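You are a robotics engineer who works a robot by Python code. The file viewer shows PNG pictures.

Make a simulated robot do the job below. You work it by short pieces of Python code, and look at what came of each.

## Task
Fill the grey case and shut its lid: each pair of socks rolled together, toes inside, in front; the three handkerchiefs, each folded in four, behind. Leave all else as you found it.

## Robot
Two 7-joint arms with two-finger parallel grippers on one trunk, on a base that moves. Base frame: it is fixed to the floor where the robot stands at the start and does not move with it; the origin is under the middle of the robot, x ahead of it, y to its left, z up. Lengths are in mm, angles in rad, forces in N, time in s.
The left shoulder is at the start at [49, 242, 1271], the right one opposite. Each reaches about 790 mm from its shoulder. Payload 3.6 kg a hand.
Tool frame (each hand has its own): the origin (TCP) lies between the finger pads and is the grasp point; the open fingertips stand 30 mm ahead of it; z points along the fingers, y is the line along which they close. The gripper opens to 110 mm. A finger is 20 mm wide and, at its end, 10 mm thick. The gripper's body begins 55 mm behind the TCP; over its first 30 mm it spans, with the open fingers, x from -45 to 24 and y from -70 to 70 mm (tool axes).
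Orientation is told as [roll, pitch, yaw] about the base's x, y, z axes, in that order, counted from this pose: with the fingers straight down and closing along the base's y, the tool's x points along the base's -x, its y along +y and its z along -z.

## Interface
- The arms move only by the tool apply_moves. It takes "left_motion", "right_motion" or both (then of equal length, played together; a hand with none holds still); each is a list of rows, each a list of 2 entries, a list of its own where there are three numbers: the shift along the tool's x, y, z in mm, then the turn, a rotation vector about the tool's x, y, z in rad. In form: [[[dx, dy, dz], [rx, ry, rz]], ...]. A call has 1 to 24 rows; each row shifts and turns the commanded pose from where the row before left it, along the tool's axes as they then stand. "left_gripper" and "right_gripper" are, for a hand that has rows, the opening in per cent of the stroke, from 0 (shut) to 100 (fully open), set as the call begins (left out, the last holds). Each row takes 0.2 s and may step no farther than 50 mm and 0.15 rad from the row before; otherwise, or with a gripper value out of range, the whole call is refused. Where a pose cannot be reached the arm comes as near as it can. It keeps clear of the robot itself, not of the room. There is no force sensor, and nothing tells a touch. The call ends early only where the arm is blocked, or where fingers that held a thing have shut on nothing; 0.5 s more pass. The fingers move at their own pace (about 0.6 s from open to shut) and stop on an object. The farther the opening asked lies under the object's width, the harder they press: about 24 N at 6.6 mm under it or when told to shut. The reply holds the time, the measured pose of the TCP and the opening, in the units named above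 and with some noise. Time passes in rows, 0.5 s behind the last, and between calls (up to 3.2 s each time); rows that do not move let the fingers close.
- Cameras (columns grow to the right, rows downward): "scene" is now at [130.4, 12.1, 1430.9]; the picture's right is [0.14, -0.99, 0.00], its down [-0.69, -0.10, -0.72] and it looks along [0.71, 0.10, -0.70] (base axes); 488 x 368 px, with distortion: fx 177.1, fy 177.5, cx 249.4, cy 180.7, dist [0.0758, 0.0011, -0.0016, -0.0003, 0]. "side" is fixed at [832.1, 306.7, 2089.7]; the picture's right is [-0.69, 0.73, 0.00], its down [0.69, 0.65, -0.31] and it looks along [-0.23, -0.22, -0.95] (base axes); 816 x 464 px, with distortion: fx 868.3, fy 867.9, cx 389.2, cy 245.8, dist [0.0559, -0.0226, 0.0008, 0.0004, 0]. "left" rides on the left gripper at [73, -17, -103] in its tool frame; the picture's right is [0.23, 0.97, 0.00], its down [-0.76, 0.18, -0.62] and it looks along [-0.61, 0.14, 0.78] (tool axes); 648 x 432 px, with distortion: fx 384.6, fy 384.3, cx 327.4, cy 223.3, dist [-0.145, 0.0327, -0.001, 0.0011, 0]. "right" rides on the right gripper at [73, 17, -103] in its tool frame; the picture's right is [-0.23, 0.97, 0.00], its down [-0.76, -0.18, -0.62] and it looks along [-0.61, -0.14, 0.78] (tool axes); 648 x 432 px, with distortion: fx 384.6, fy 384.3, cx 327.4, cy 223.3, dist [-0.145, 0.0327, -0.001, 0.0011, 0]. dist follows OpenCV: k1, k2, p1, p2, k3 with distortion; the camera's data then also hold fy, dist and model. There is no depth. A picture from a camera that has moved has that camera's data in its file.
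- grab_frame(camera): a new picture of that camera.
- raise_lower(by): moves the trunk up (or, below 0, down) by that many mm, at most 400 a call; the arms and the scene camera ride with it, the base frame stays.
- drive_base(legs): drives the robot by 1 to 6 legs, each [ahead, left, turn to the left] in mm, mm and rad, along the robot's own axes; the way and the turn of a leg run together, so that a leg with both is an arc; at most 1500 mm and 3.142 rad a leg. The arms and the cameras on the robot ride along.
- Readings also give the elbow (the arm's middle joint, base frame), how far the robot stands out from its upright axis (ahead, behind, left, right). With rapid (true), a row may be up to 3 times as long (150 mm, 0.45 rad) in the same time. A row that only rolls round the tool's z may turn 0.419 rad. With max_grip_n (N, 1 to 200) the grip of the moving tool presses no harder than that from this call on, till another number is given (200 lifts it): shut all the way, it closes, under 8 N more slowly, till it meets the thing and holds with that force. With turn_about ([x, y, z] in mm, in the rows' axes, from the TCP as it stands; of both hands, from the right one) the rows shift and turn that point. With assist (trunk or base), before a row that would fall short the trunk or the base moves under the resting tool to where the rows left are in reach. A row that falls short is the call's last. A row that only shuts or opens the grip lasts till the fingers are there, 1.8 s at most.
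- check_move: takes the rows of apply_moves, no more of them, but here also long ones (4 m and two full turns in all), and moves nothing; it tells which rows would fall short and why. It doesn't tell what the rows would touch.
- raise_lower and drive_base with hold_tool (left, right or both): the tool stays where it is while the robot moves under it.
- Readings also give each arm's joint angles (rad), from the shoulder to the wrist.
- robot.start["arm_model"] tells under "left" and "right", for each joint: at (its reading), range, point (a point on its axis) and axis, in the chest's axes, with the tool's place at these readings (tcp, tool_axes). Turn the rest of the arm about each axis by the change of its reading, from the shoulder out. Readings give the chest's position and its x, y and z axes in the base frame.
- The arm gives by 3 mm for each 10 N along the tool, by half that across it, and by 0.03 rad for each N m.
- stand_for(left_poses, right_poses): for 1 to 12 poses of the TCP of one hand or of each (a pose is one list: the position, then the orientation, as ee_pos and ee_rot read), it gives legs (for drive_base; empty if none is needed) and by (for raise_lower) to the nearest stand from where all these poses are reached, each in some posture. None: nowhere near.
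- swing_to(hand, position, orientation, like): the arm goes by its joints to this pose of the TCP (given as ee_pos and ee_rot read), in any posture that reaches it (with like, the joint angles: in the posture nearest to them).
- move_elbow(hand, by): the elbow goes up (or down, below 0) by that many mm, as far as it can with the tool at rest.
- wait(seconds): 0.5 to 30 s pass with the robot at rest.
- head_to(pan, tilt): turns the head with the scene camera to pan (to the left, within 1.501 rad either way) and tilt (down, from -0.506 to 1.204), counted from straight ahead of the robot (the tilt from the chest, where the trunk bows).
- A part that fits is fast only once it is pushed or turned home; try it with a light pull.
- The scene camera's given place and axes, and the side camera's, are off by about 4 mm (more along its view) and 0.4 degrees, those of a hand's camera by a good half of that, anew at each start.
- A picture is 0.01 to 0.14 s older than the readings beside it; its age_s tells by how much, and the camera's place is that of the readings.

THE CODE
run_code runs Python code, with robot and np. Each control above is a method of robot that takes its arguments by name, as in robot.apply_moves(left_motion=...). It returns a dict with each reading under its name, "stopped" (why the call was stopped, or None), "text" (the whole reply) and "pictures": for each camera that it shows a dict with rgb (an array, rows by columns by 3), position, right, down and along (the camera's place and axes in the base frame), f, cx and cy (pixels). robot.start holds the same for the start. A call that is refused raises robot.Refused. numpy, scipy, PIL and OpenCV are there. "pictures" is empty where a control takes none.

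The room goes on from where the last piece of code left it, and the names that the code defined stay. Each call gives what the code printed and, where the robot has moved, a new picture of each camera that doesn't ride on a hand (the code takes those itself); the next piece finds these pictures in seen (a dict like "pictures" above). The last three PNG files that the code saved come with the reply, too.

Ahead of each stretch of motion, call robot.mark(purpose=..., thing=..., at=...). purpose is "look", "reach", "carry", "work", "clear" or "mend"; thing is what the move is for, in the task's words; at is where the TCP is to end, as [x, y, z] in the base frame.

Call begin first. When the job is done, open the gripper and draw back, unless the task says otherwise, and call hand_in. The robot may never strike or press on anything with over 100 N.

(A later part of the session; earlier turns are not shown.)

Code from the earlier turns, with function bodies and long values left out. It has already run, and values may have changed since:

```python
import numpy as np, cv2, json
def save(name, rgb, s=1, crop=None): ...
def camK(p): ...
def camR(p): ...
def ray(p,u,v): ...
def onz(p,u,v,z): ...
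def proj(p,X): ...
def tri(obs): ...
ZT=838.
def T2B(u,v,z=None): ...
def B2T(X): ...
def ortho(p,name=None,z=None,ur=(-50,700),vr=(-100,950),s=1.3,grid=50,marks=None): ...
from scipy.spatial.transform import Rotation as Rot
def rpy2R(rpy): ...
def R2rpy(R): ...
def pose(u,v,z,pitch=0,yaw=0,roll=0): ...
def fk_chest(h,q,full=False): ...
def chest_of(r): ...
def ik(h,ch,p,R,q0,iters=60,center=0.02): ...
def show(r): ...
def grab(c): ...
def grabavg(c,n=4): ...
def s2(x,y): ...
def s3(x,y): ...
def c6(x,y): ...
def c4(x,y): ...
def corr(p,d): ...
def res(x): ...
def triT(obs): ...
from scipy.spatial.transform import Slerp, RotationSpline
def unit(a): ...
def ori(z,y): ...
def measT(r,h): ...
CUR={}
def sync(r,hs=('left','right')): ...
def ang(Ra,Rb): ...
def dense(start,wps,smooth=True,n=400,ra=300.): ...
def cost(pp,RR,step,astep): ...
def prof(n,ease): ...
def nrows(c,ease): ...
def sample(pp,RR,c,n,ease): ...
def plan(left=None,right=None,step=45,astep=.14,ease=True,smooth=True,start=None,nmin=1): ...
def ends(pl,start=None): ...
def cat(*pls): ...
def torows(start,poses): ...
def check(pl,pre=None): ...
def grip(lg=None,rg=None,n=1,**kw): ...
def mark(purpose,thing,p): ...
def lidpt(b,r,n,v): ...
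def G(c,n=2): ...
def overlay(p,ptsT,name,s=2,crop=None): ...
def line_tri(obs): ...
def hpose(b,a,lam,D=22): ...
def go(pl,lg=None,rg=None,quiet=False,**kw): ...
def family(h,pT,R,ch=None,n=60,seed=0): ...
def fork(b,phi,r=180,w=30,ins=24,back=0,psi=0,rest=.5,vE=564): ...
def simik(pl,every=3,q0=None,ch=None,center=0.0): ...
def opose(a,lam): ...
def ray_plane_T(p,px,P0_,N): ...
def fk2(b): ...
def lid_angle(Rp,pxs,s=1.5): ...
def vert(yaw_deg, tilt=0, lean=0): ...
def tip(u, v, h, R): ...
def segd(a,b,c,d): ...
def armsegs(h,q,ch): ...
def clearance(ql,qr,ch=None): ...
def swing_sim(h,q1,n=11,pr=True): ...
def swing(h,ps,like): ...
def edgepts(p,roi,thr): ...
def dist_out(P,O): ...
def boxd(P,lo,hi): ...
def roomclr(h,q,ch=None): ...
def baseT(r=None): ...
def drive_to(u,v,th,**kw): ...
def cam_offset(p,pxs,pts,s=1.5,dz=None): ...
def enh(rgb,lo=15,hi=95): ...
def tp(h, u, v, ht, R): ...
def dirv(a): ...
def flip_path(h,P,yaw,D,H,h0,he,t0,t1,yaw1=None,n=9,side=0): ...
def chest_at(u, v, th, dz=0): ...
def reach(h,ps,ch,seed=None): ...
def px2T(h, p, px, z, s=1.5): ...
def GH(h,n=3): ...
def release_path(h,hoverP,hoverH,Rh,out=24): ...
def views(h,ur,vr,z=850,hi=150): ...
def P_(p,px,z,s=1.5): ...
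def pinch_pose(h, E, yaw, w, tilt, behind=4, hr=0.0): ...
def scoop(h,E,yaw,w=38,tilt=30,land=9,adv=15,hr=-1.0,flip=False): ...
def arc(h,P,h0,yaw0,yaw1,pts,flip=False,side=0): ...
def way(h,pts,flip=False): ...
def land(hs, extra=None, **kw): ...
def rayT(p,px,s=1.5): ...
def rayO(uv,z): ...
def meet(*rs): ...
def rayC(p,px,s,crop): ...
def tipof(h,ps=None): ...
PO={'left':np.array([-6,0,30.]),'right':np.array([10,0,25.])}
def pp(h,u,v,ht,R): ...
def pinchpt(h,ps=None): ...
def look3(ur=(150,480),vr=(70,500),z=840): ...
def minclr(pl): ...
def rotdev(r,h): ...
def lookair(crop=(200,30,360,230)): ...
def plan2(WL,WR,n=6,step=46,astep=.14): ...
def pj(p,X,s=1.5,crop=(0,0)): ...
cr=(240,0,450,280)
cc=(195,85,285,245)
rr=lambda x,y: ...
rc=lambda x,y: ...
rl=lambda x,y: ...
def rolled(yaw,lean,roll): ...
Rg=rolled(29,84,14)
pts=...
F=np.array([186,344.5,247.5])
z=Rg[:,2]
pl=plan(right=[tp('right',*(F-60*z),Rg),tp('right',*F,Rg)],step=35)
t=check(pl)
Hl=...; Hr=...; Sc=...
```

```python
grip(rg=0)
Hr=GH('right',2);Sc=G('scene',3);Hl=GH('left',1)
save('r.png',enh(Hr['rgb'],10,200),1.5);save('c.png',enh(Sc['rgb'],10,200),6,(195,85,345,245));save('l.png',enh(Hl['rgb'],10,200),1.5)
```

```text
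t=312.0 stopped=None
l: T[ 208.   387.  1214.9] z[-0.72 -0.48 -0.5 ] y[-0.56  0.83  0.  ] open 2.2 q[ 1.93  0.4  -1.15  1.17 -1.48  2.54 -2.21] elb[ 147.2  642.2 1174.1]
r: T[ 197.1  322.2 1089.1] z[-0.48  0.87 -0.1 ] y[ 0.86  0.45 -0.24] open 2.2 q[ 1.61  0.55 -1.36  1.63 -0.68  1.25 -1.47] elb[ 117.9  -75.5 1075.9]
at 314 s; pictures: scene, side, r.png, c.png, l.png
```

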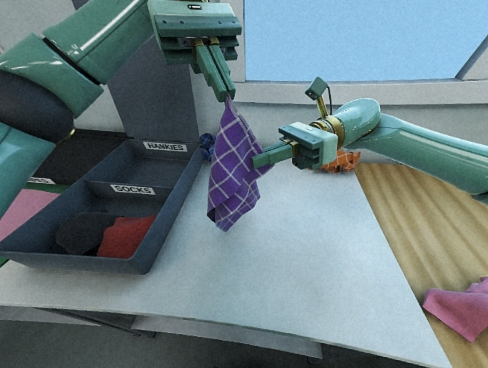

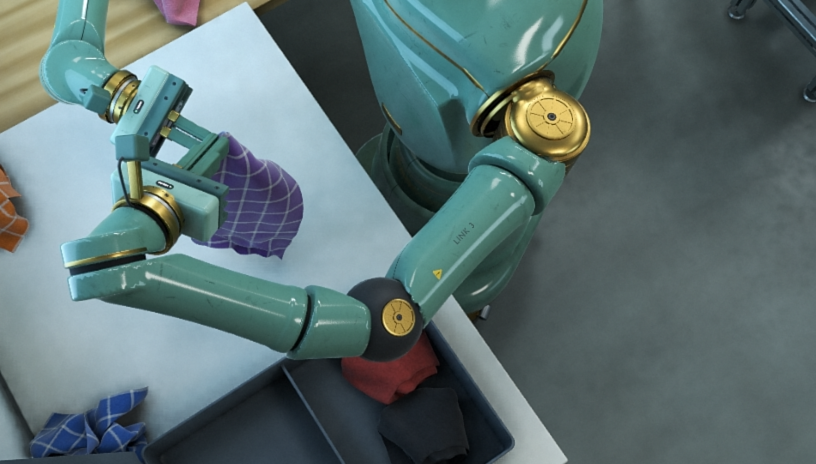

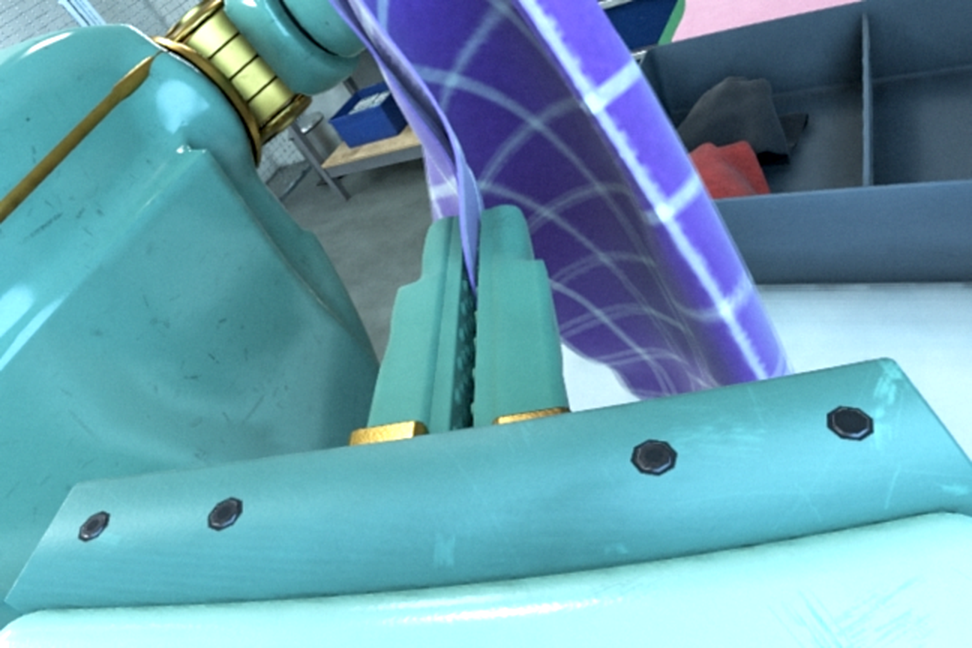

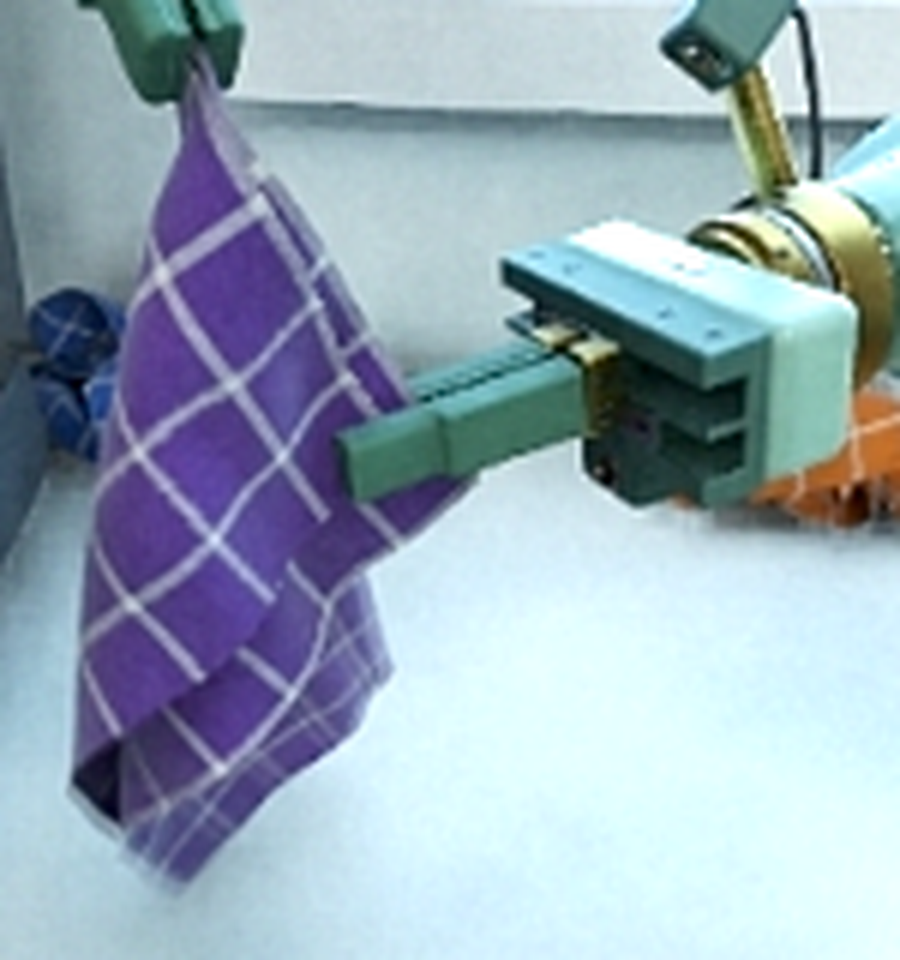

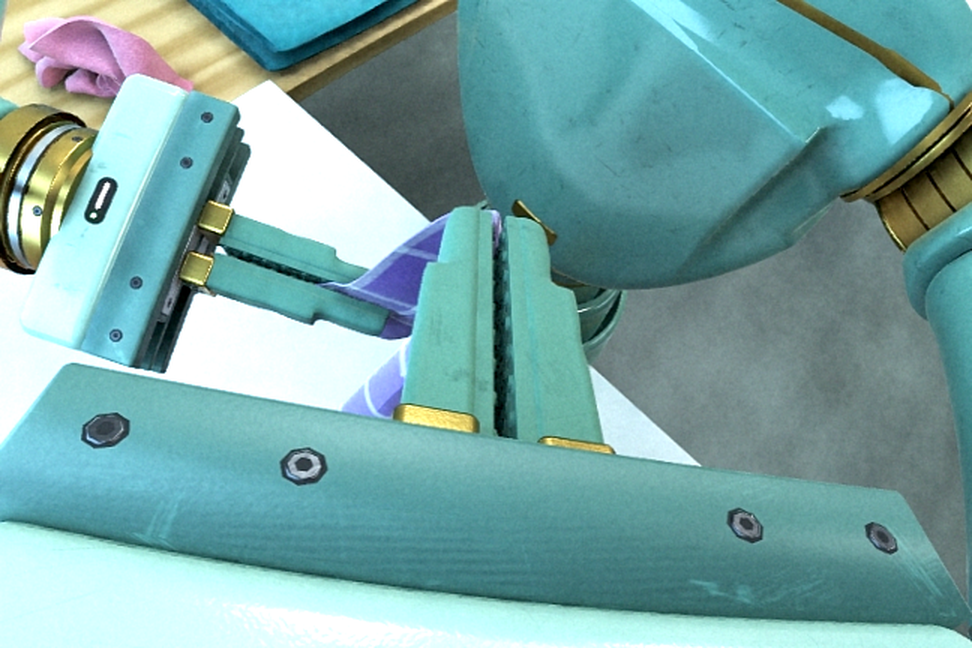

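```python
PO['right']=np.array([10.,0,18]);PO['left']=np.array([0.,0,30])
a=pinchpt('left');b=pinchpt('right');print(a,b,np.linalg.norm(a-b))
def level_path(C1,SP,RL1,RR1,n=4,bump=0):
    a=pinchpt('left');b=pinchpt('right');C0=(a+b)/2;d0=unit(a-b);L0=np.linalg.norm(a-b);d1=np.array([0,1.,0])
    sl=Slerp([0,1],Rot.from_matrix([CUR['left'][1],RL1]));sr=Slerp([0,1],Rot.from_matrix([CUR['right'][1],RR1]))
    om=np.arccos(d0@d1);WL=[];WR=[]
    for f in np.linspace(0,1,n+1)[1:]:
        d=(np.sin((1-f)*om)*d0+np.sin(f*om)*d1)/np.sin(om);L=L0+(SP-L0)*f-3*np.sin(np.pi*f);C=C0+(np.array(C1)-C0)*f+[0,0,bump*np.sin(np.pi*f)]
        WL.append(pp('left',*(C+d*L/2),sl(f).as_matrix()));WR.append(pp('right',*(C-d*L/2),sr(f).as_matrix()))
    return WL,WR
WL,WR=level_path((345,350,325),103,vert(180,0,55),vert(0,0,30),bump=8)
pl=plan2(WL,WR,n=10,astep=.12)
t=check(pl);minclr(pl);print(len(pl['left']))
if 'every row' in t:
    mark('work','purple handkerchief',[345,350,ZT+325]);go(pl)
    Hr=GH('right',1);Hl=GH('left',1);Sc=G('scene',3);Ss=G('side',2)
    save('c.png',enh(Sc['rgb'],10,200),5,(170,40,350,240));save('h.png',np.hstack([enh(Hl['rgb'],10,200),enh(Hr['rgb'],10,200)]),1.3)
```

```text
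[185. 385. 350.] [193.41003098 336.12198934 258.40414501] 104.16136135314173
check: every row is in reach
clearance [86, 88, 90, 92, 93, 93, 93, 91, 88, 86, 84] q [ 1.81  0.55 -0.95  1.22 -1.63  1.81 -1.3 ] [ 2.29  0.21 -1.77  0.96 -1.25  1.72 -1.35]
11
t=317.2 stopped=None
l: T[ 346.8  413.4 1191.9] z[ 0.   -0.82 -0.57] y[-1.  0. -0.] open 2.0 q[ 1.82  0.55 -0.96  1.22 -1.62  1.8  -1.3 ] elb[ 133.1  688.3 1144.1]
r: T[ 341.9  284.4 1174.3] z[ 0.    0.5  -0.86] y[ 1. -0. -0.] open 2.2 q[ 2.3   0.22 -1.78  0.96 -1.24  1.71 -1.35] elb[ 115.5   22.9 1265.1]
at 318 s; pictures: scene, side, c.png, h.png
```

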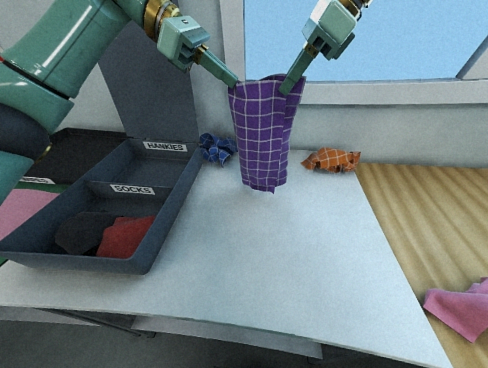

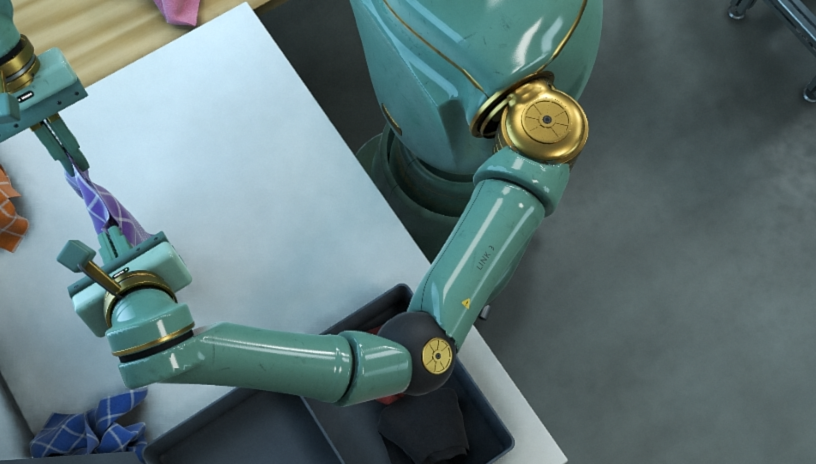

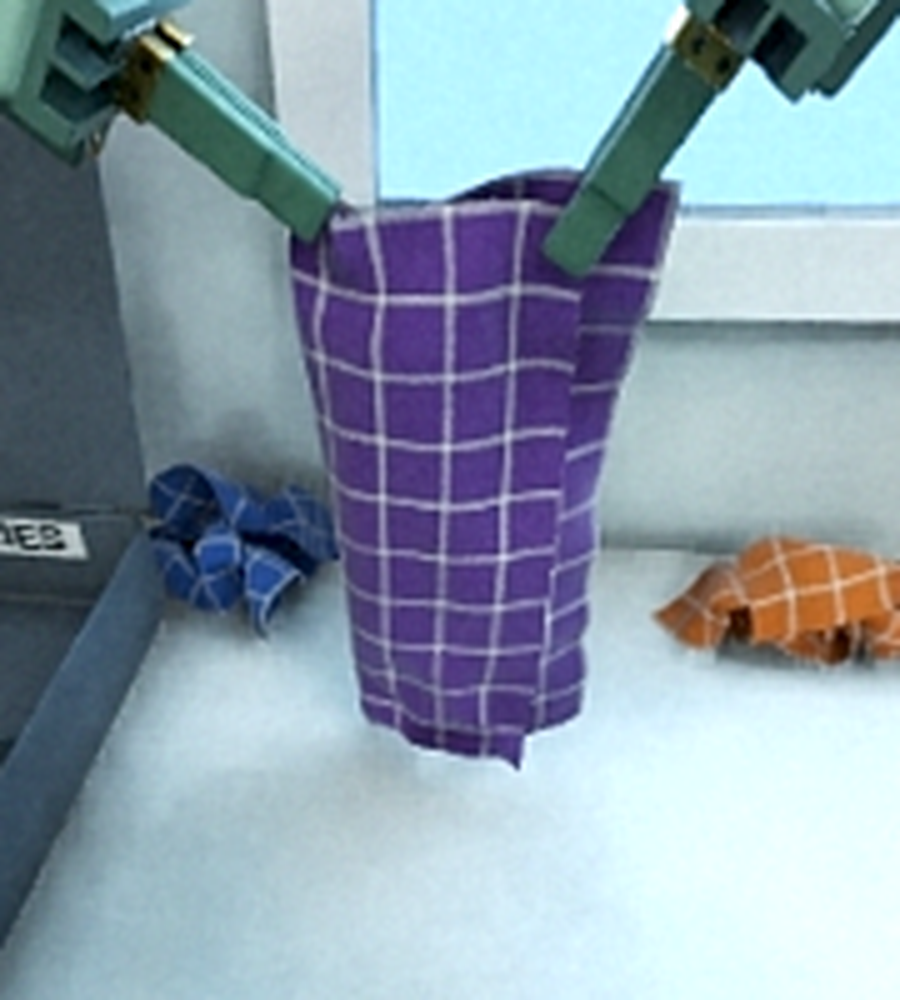

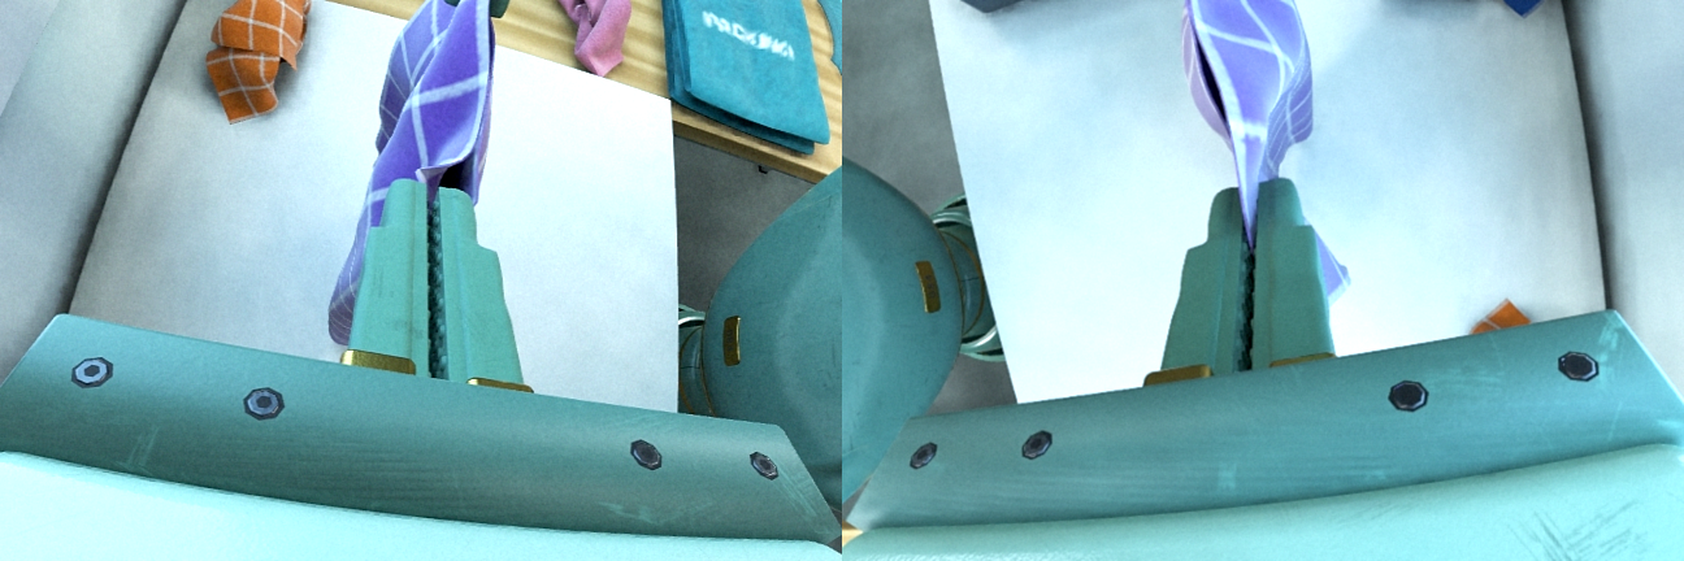

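```python
def both(u,v,h,t,lL,lR,SP,dh=0,du=0):
    return pp('left',u+du/2,v+SP/2,h+dh/2,vert(180,-t,lL)),pp('right',u-du/2,v-SP/2,h-dh/2,vert(0,t,lR))
def pathboth(rows,n=8,**kw):
    W=[both(*r) for r in rows];return plan2([w[0] for w in W],[w[1] for w in W],n=n,**kw)
pl=pathboth([(300,350,272,4,52,30,103),(255,350,222,7,49,30,103),(208,350,175,10,46,30,103),(160,350,132,12,44,30,103)],n=9)
t=check(pl);minclr(pl)
if 'every row' in t:
    mark('work','purple handkerchief',[160,350,ZT+132]);go(pl)
    Ss,Sc,Hl,Hr=look3((100,400),(200,500))
```

```text
check: every row is in reach
clearance [83, 82, 81, 79, 77, 76, 75, 74, 73] q [ 1.29  1.   -0.93  2.39 -1.93  1.31 -0.71] [ 2.25  0.58 -1.95  2.28 -1.84  0.84 -0.12]
t=320.5 stopped=None
l: T[ 156.8  409.2 1003. ] z[ 0.15 -0.7  -0.7 ] y[-0.98 -0.   -0.2 ] open 2.0 q[ 1.26  1.   -0.9   2.39 -1.94  1.33 -0.71] elb[  31.1  797.  1039.2]
r: T[153.8 285.2 981.5] z[ 0.18  0.5  -0.85] y[ 0.98 -0.    0.21] open 2.2 q[ 2.23  0.58 -1.94  2.29 -1.87  0.86 -0.1 ] elb[  92.8  -85.7 1226.9]
at 321 s; pictures: scene, side, o.png, c.png, h.png
```

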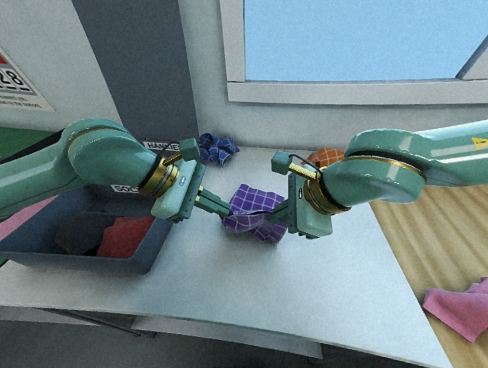

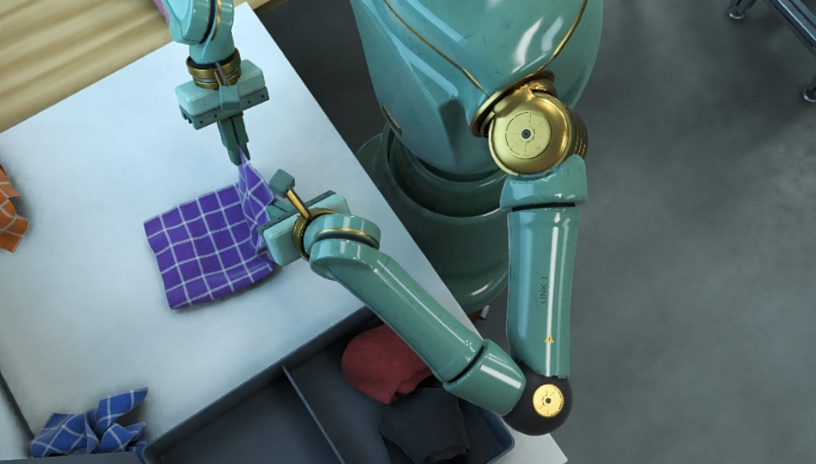

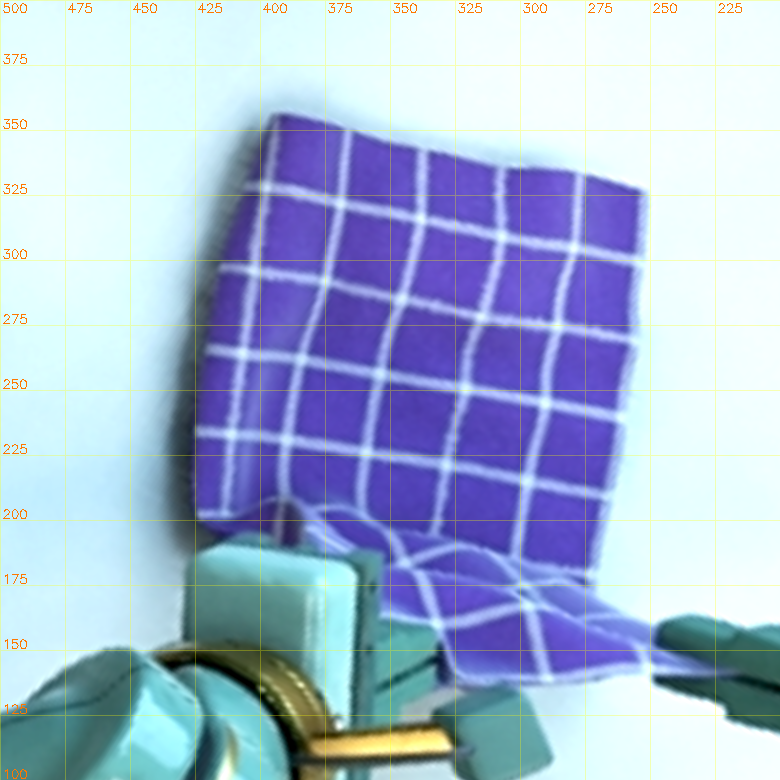

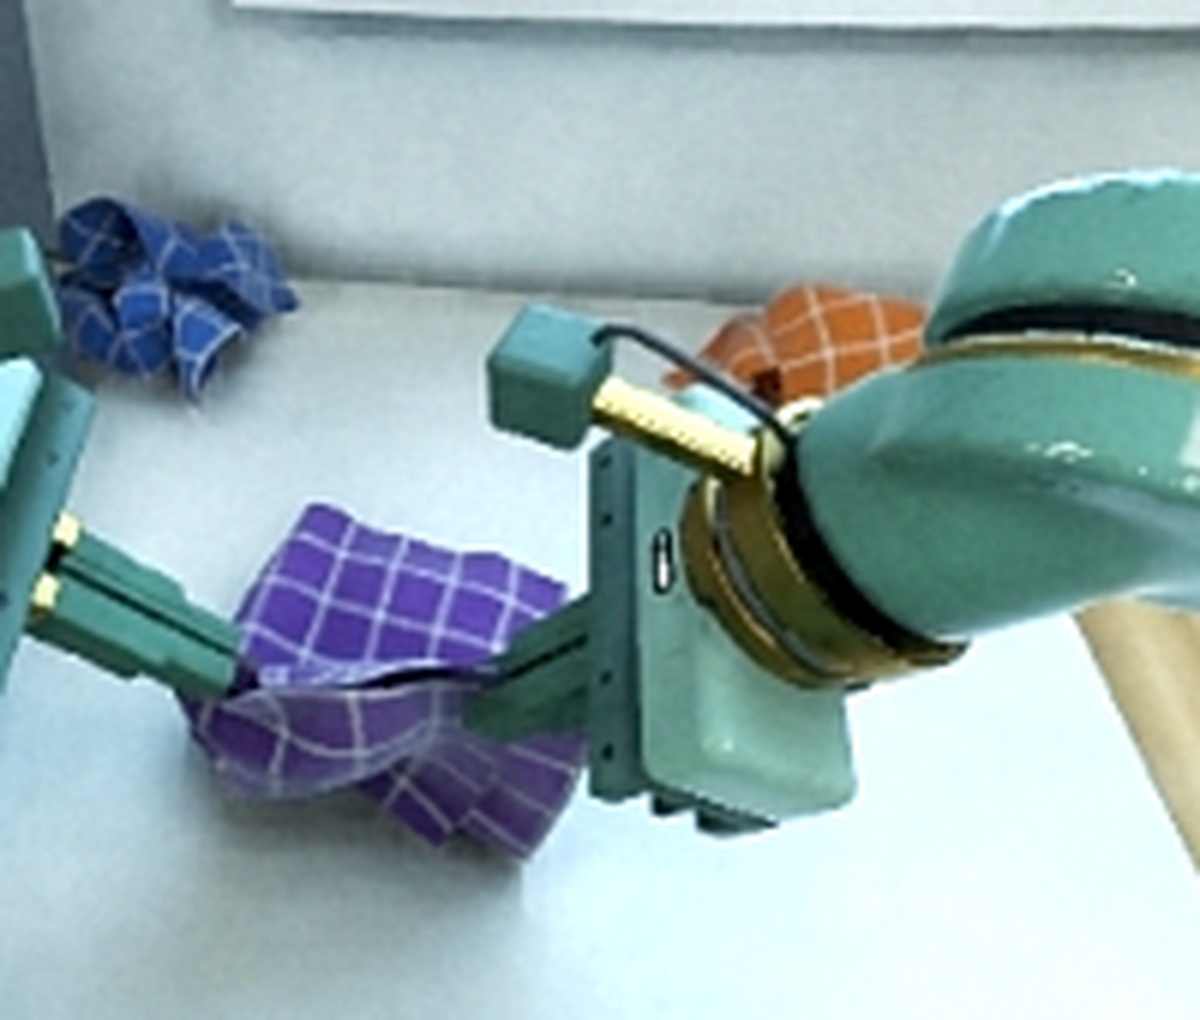

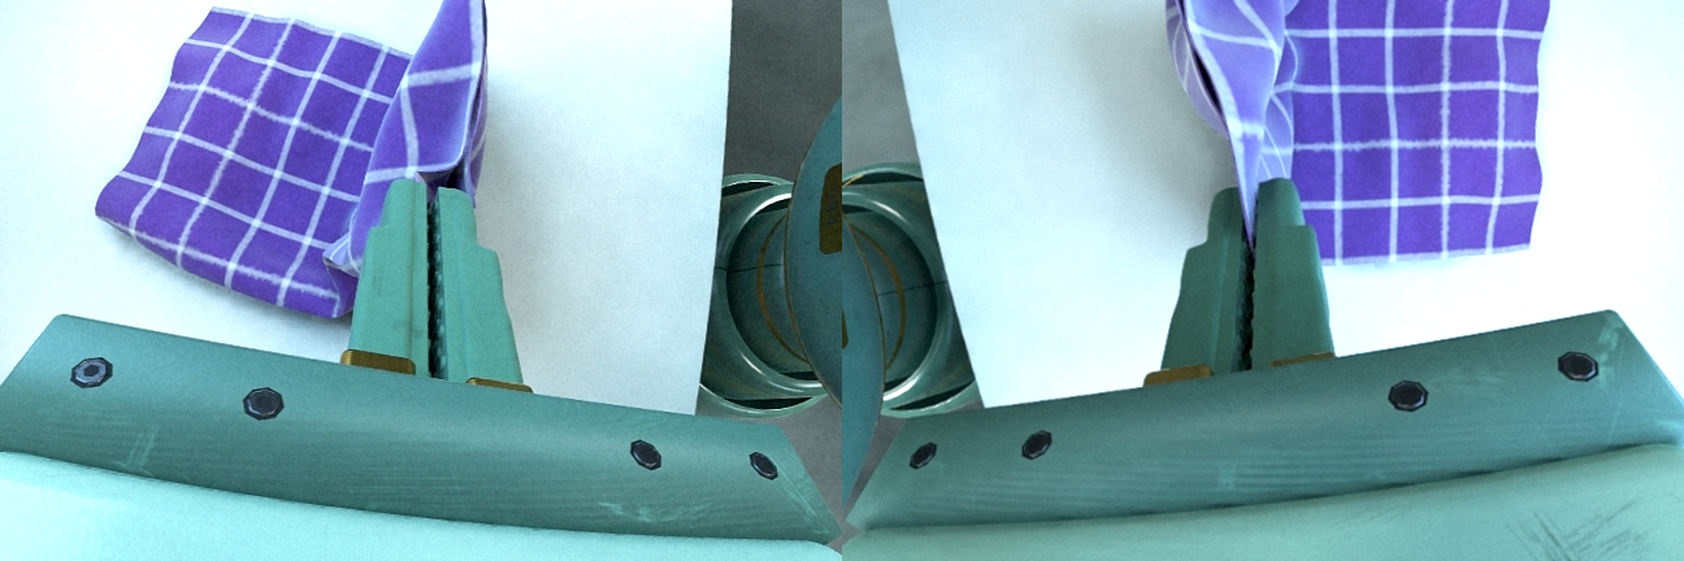

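```python
def both2(u,v,h,t,lL,lR,SP,yaw=0,dh=0):
    e=dirv(yaw+90)*SP/2
    return pp('left',u+e[0],v+e[1],h+dh/2,vert(180+yaw,-t,lL)),pp('right',u-e[0],v-e[1],h-dh/2,vert(yaw,t,lR))
def pathboth(rows,n=8,**kw):
    W=[both2(*r) for r in rows];return plan2([w[0] for w in W],[w[1] for w in W],n=n,**kw)
print('tube corner',meet(rayO((357,393),840),rayT(Hl,(98,205),1.3)),'right corner',meet(rayO((327,251),840),rayT(Hr,(1532-842,248),1.3)))
pl=pathboth([(213,354,121,3,41,30,103,-5),(265,351,94,-7,38,30,103,-9),(313,346,60,-16,36,30,103,-11),(351,341,32,-22,34,29,103,-11)],n=10,step=30)
t=check(pl);minclr(pl)
if 'every row' in t:
    mark('work','purple handkerchief',[351,341,ZT+32]);go(pl)
    Ss,Sc,Hl,Hr=look3((130,430),(200,500))
```

```text
tube corner (array([356. , 397.8,  27.1]), [3.9, 3.9]) right corner (array([327.4, 248.1,  -3.9]), [0.2, 0.2])
check: left hand would fall short: row 12 (row 12: the arm is stretched; short by 3.0 mm and 0.0 rad; the last pose is in reach with the trunk moved by -150.0 mm; with assist the robot looks for a place from which the rows are in reach)
clearance [73, 72, 71, 70, 69, 68, 67, 66, 65, 64, 63, 62] q [ 1.67  0.03 -1.55  0.23 -1.78  2.22 -2.17] [ 1.77  0.24 -1.87  0.99 -1.17  1.4  -1.18]
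at 321 s; pictures: scene, side
```

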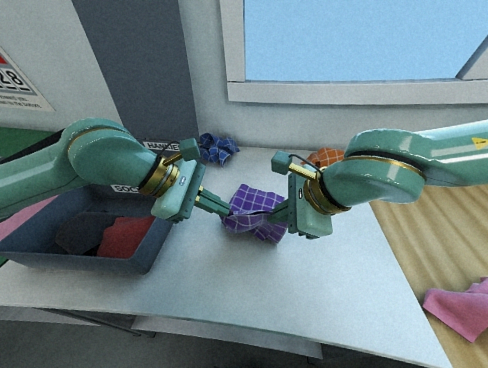

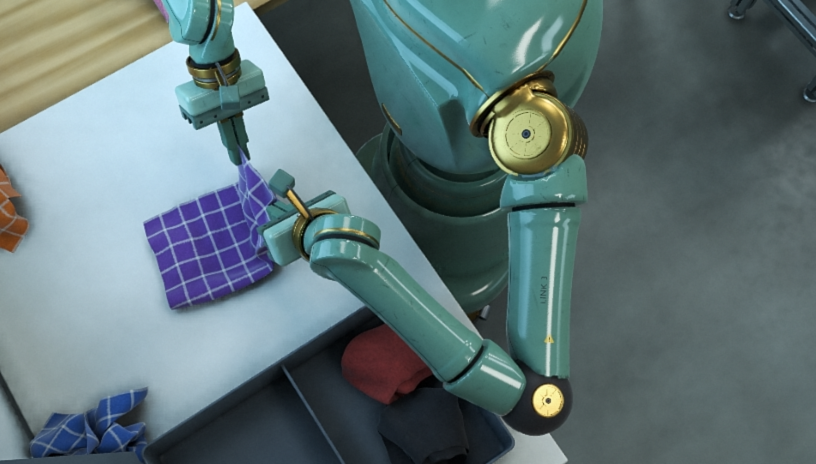

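```python
def both2(u,v,h,tL,tR,lL,lR,SP,yaw=0,dh=0):
    e=dirv(yaw+90)*SP/2
    return pp('left',u+e[0],v+e[1],h+dh/2,vert(180+yaw,-tL,lL)),pp('right',u-e[0],v-e[1],h-dh/2,vert(yaw,tR,lR))
pl=pathboth([(213,354,121,6,3,41,30,103,-5),(265,351,94,0,-7,38,30,103,-9),(313,346,60,-6,-16,36,30,103,-11),(351,341,33,-10,-22,35,29,103,-11,2)],n=9,step=30)
t=check(pl);minclr(pl)
if 'every row' in t:
    mark('work','purple handkerchief',[351,341,ZT+32]);go(pl)
    Ss,Sc,Hl,Hr=look3((130,430),(200,500))
```

```text
check: every row is in reach
clearance [73, 72, 71, 70, 69, 68, 67, 66, 66, 65, 65, 64] q [ 1.59  0.33 -1.32  0.87 -1.79  1.85 -1.77] [ 1.77  0.24 -1.87  0.99 -1.17  1.4  -1.18]
t=323.5 stopped=None
l: T[370.2 395.1 907.3] z[-0.24 -0.54 -0.81] y[-0.97  0.18  0.17] open 2.0 q[ 1.58  0.33 -1.32  0.87 -1.79  1.84 -1.76] elb[ 153.3  619.1 1065.1]
r: T[338.  276.3 880.9] z[-0.22  0.54 -0.81] y[ 0.91 -0.18 -0.37] open 2.2 q[ 1.76  0.25 -1.85  1.   -1.18  1.39 -1.17] elb[ 150.2   12.  1104. ]
at 324 s; pictures: scene, side, o.png, c.png, h.png
```

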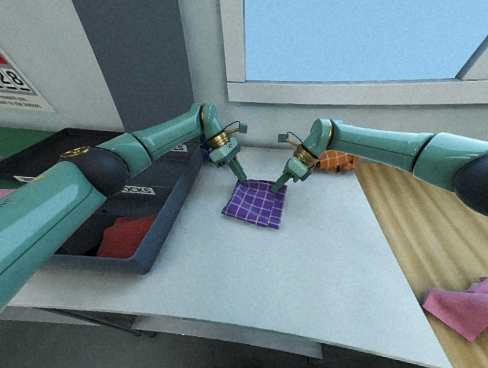

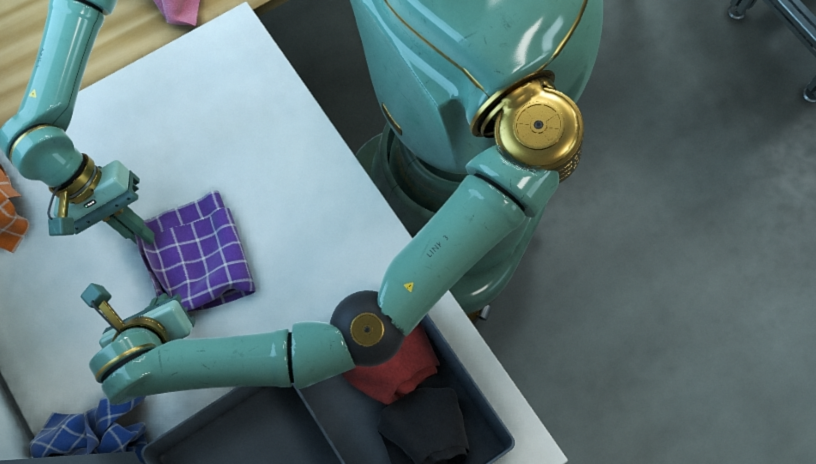

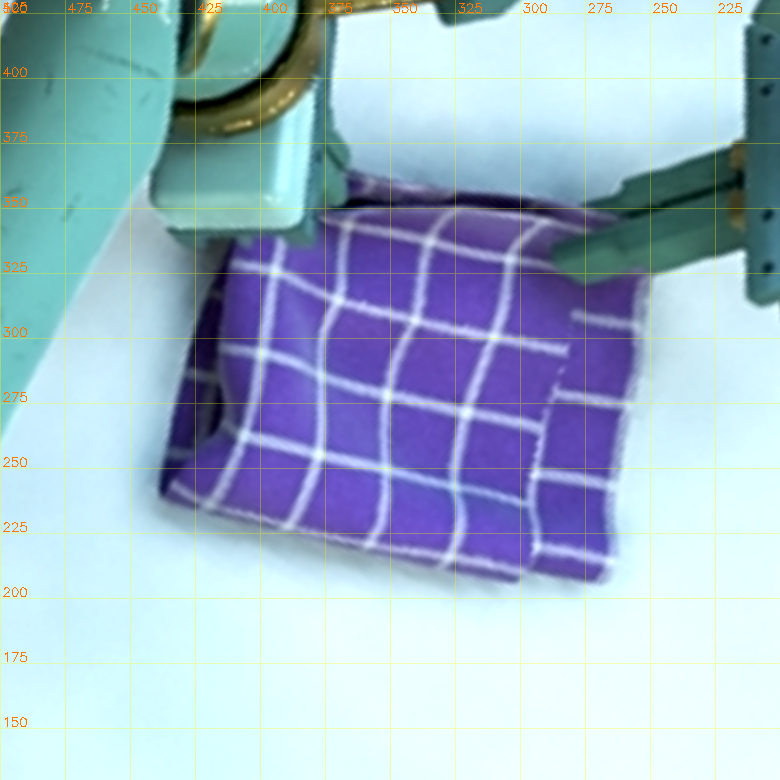

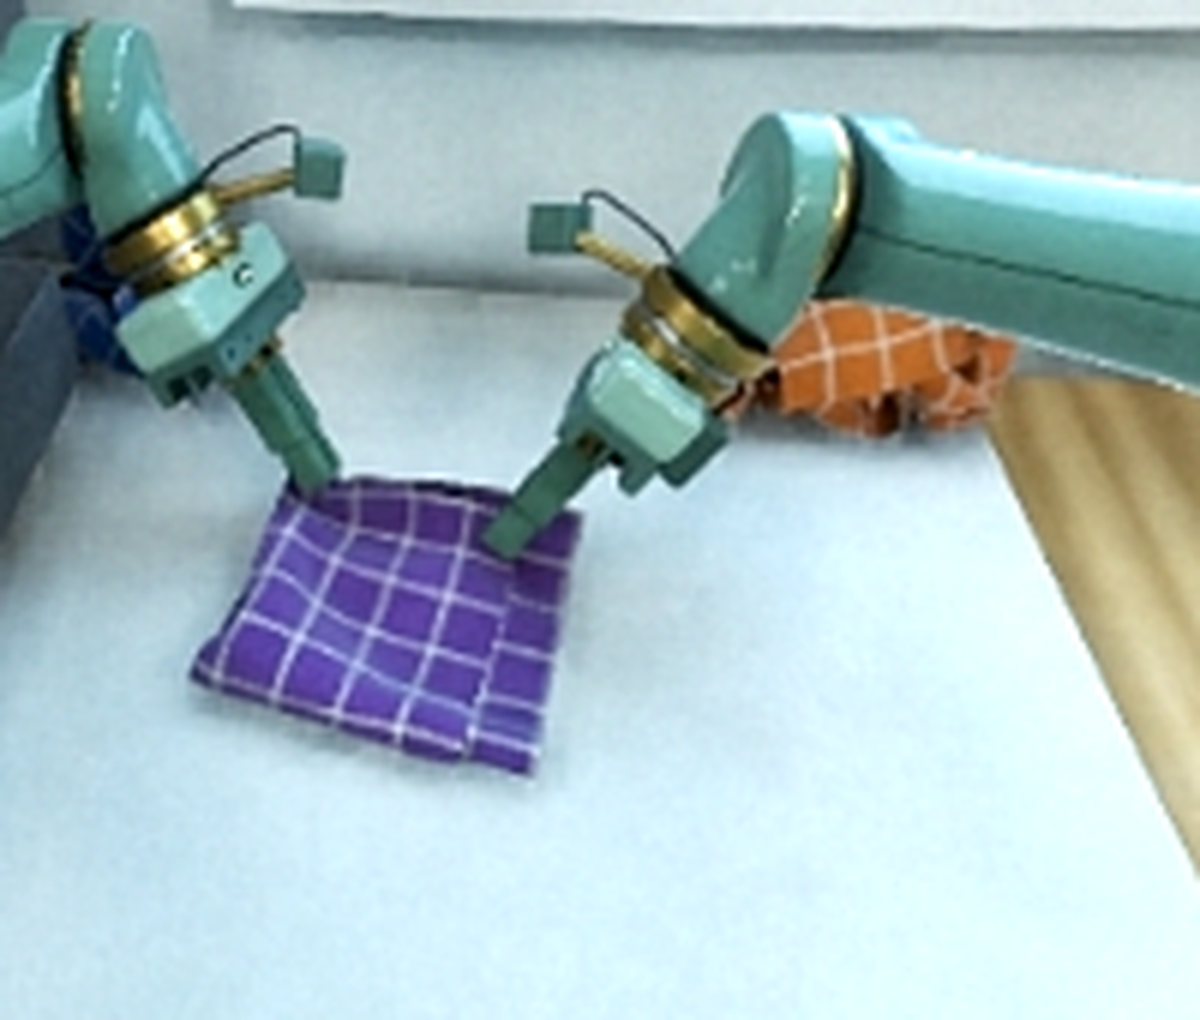

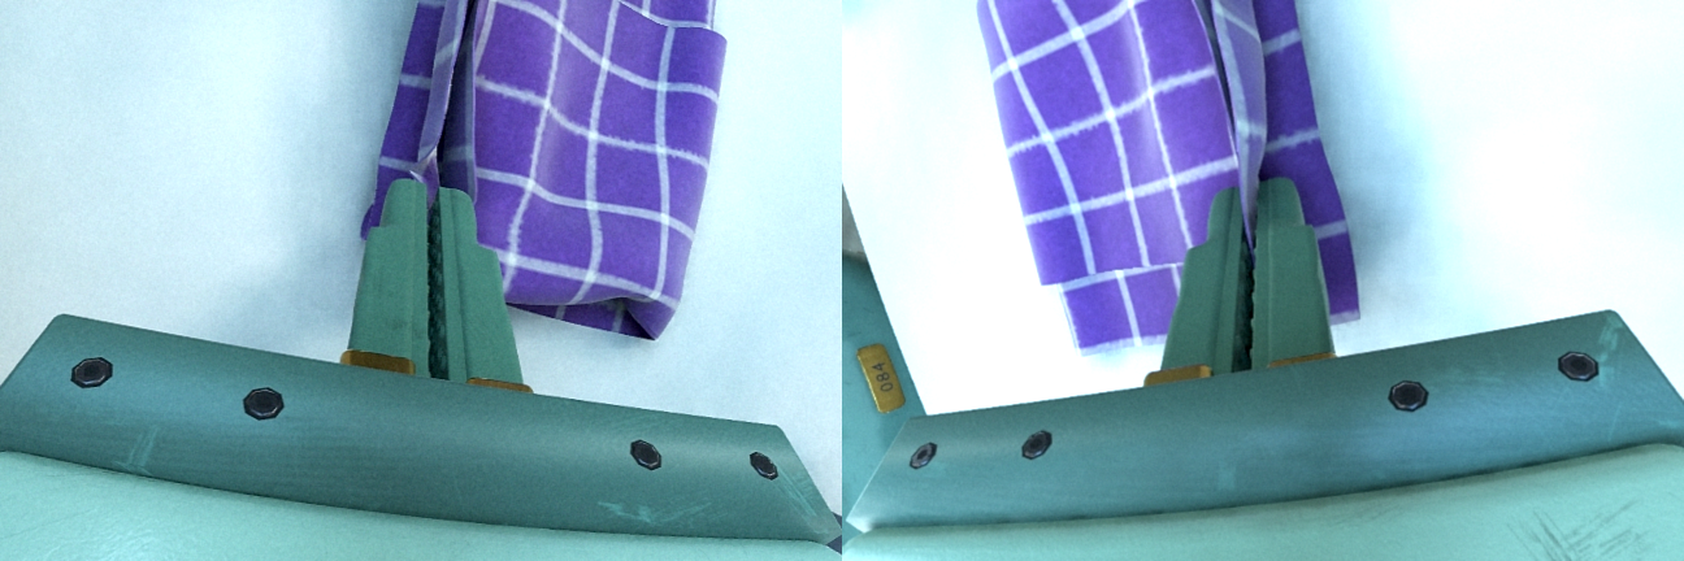

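```python
print('lower right corner',P_(Hr,(1360-842,322),840,1.3),'hem pts',P_(Hr,(1345-842,222),841,1.3),P_(Hr,(1317-842,130),842,1.3),P_(Hr,(1300-842,32),842,1.3))
print('lower tube corner',P_(Hl,(362,237),850,1.3),'hem',P_(Hl,(381,160),850,1.3),P_(Hl,(399,85),845,1.3))
print('spine',meet(rayO((207,268),840),rayT(Hr,(1078-842,355),1.3)),meet(rayO((240,438),840),rayT(Hl,(658,338),1.3)))
print(tipof('left'),tipof('right'))
save('r.png',enh(Hr['rgb'],10,200),3,(80,0,440,300));save('l.png',enh(Hl['rgb'],10,200),3,(240,0,600,300))
```

```text
lower right corner [342.16571117 246.00387336 840.        ] hem pts [349.90281363 278.23528145 841.        ] [352.66522205 308.09665225 842.        ] [359.40574633 338.02421929 842.        ]
lower tube corner [377.85411929 399.19518695 850.        ] hem [371.48424815 373.36198172 850.        ] [364.28276581 346.11639794 845.        ]
spine (array([206.9, 268.6,   5.7]), [1.1, 1.1]) (array([241.3, 440.8,   3.9]), [2.5, 2.5])
[360.82666326 391.55379995  34.        ] [334.97237065 288.66825263  17.77372422]
at 324 s; pictures: r.png, l.png
```

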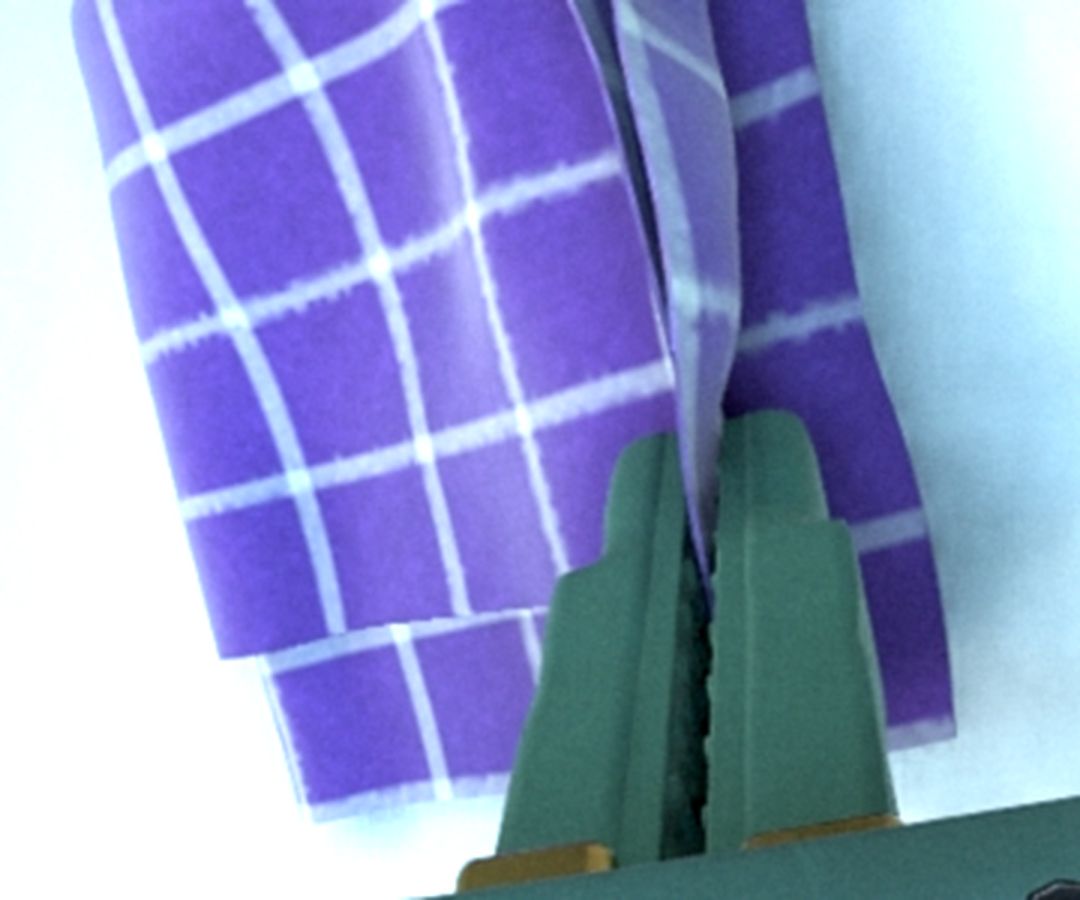

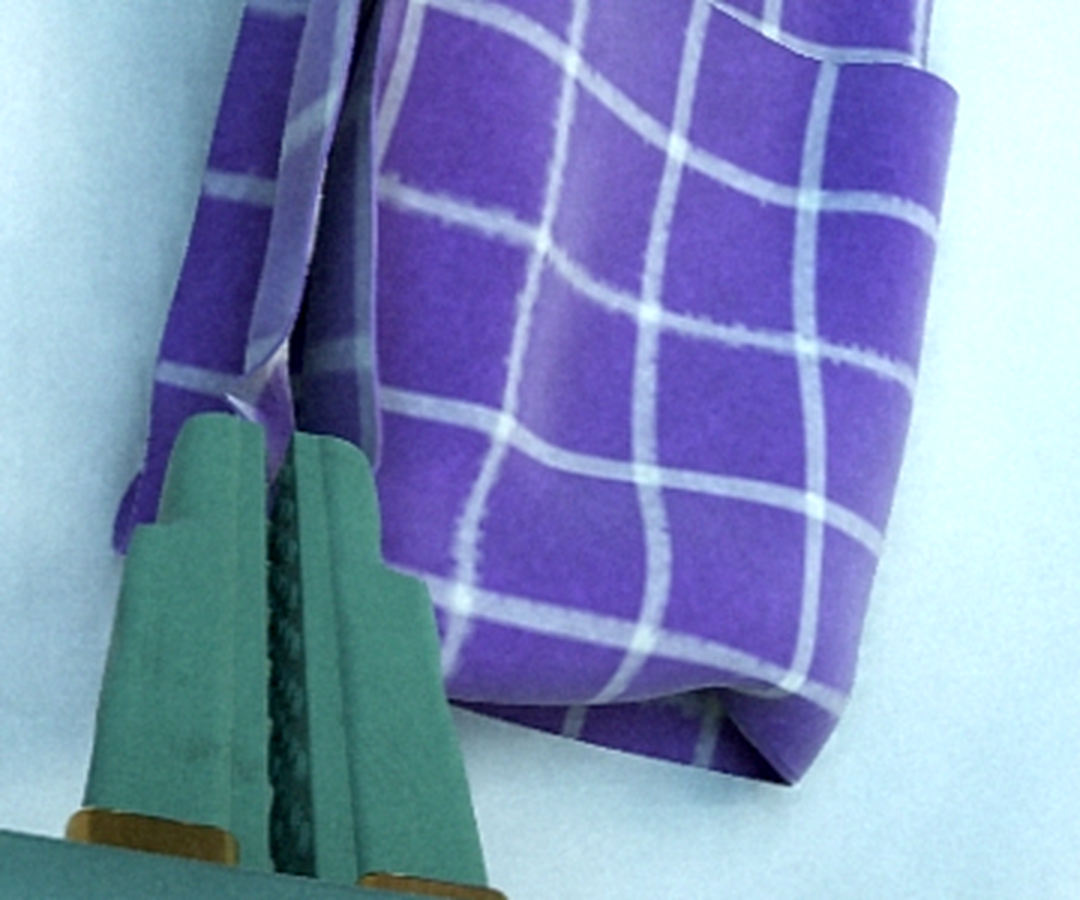

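```python
a=tipof('left');b=tipof('right');RL=CUR['left'][1];RR=CUR['right'][1]
pl1={'left':[tp('left',a[0]+12,a[1]-2,a[2]-5,RL)],'right':[tp('right',b[0]+2,b[1],b[2]-3,RR)]}
t=check(pl1)
if 'every row' in t:
    go(pl1,quiet=True)
    pL,RL=CUR['left'];pR,RR=CUR['right']
    WL=[(pL-16*RL[:,2]+[-4,0,0],RL),tp('left',340,395,85,vert(169,0,25)),tp('left',228,366,75,vert(169,-4,4))]
    WR=[(pR-34*RR[:,2],RR),tp('right',362,235,95,vert(-25,-8,27)),tp('right',400,110,120,vert(-70,0,28))]
    pl=plan(left=WL,right=WR,step=40)
    for h in pl:pl[h]=[CUR[h]]+pl[h]
    t=check(pl);minclr(pl)
    if 'every row' in t:
        mark('clear','purple handkerchief',[228,366,ZT+75]);go(pl,lg=20,rg=20)
        Ss,Sc,Hl,Hr=look3((130,430),(200,500))
```

```text
check: every row is in reach
check: every row is in reach
clearance [64, 83, 94, 98, 104, 112, 120, 132, 146, 164, 174] q [ 1.78  0.44 -1.49  1.85 -2.2   1.89 -0.94] [ 2.26  0.63 -2.16  1.61 -1.72  0.99  0.31]
t=327.7 stopped=None
l: T[228.  355.6 954.7] z[ 0.06 -0.08 -0.99] y[-0.98  0.19 -0.07] open 20.0 q[ 1.78  0.44 -1.48  1.86 -2.21  1.91 -0.94] elb[ 149.3  652.1 1117.9]
r: T[383.1 108.8 985.5] z[ 0.44  0.16 -0.88] y[ 0.34 -0.94 -0.  ] open 20.2 q[ 2.26  0.64 -2.15  1.61 -1.73  1.    0.31] elb[  83.3 -102.5 1224. ]
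at 328 s; pictures: scene, side, o.png, c.png, h.png
```

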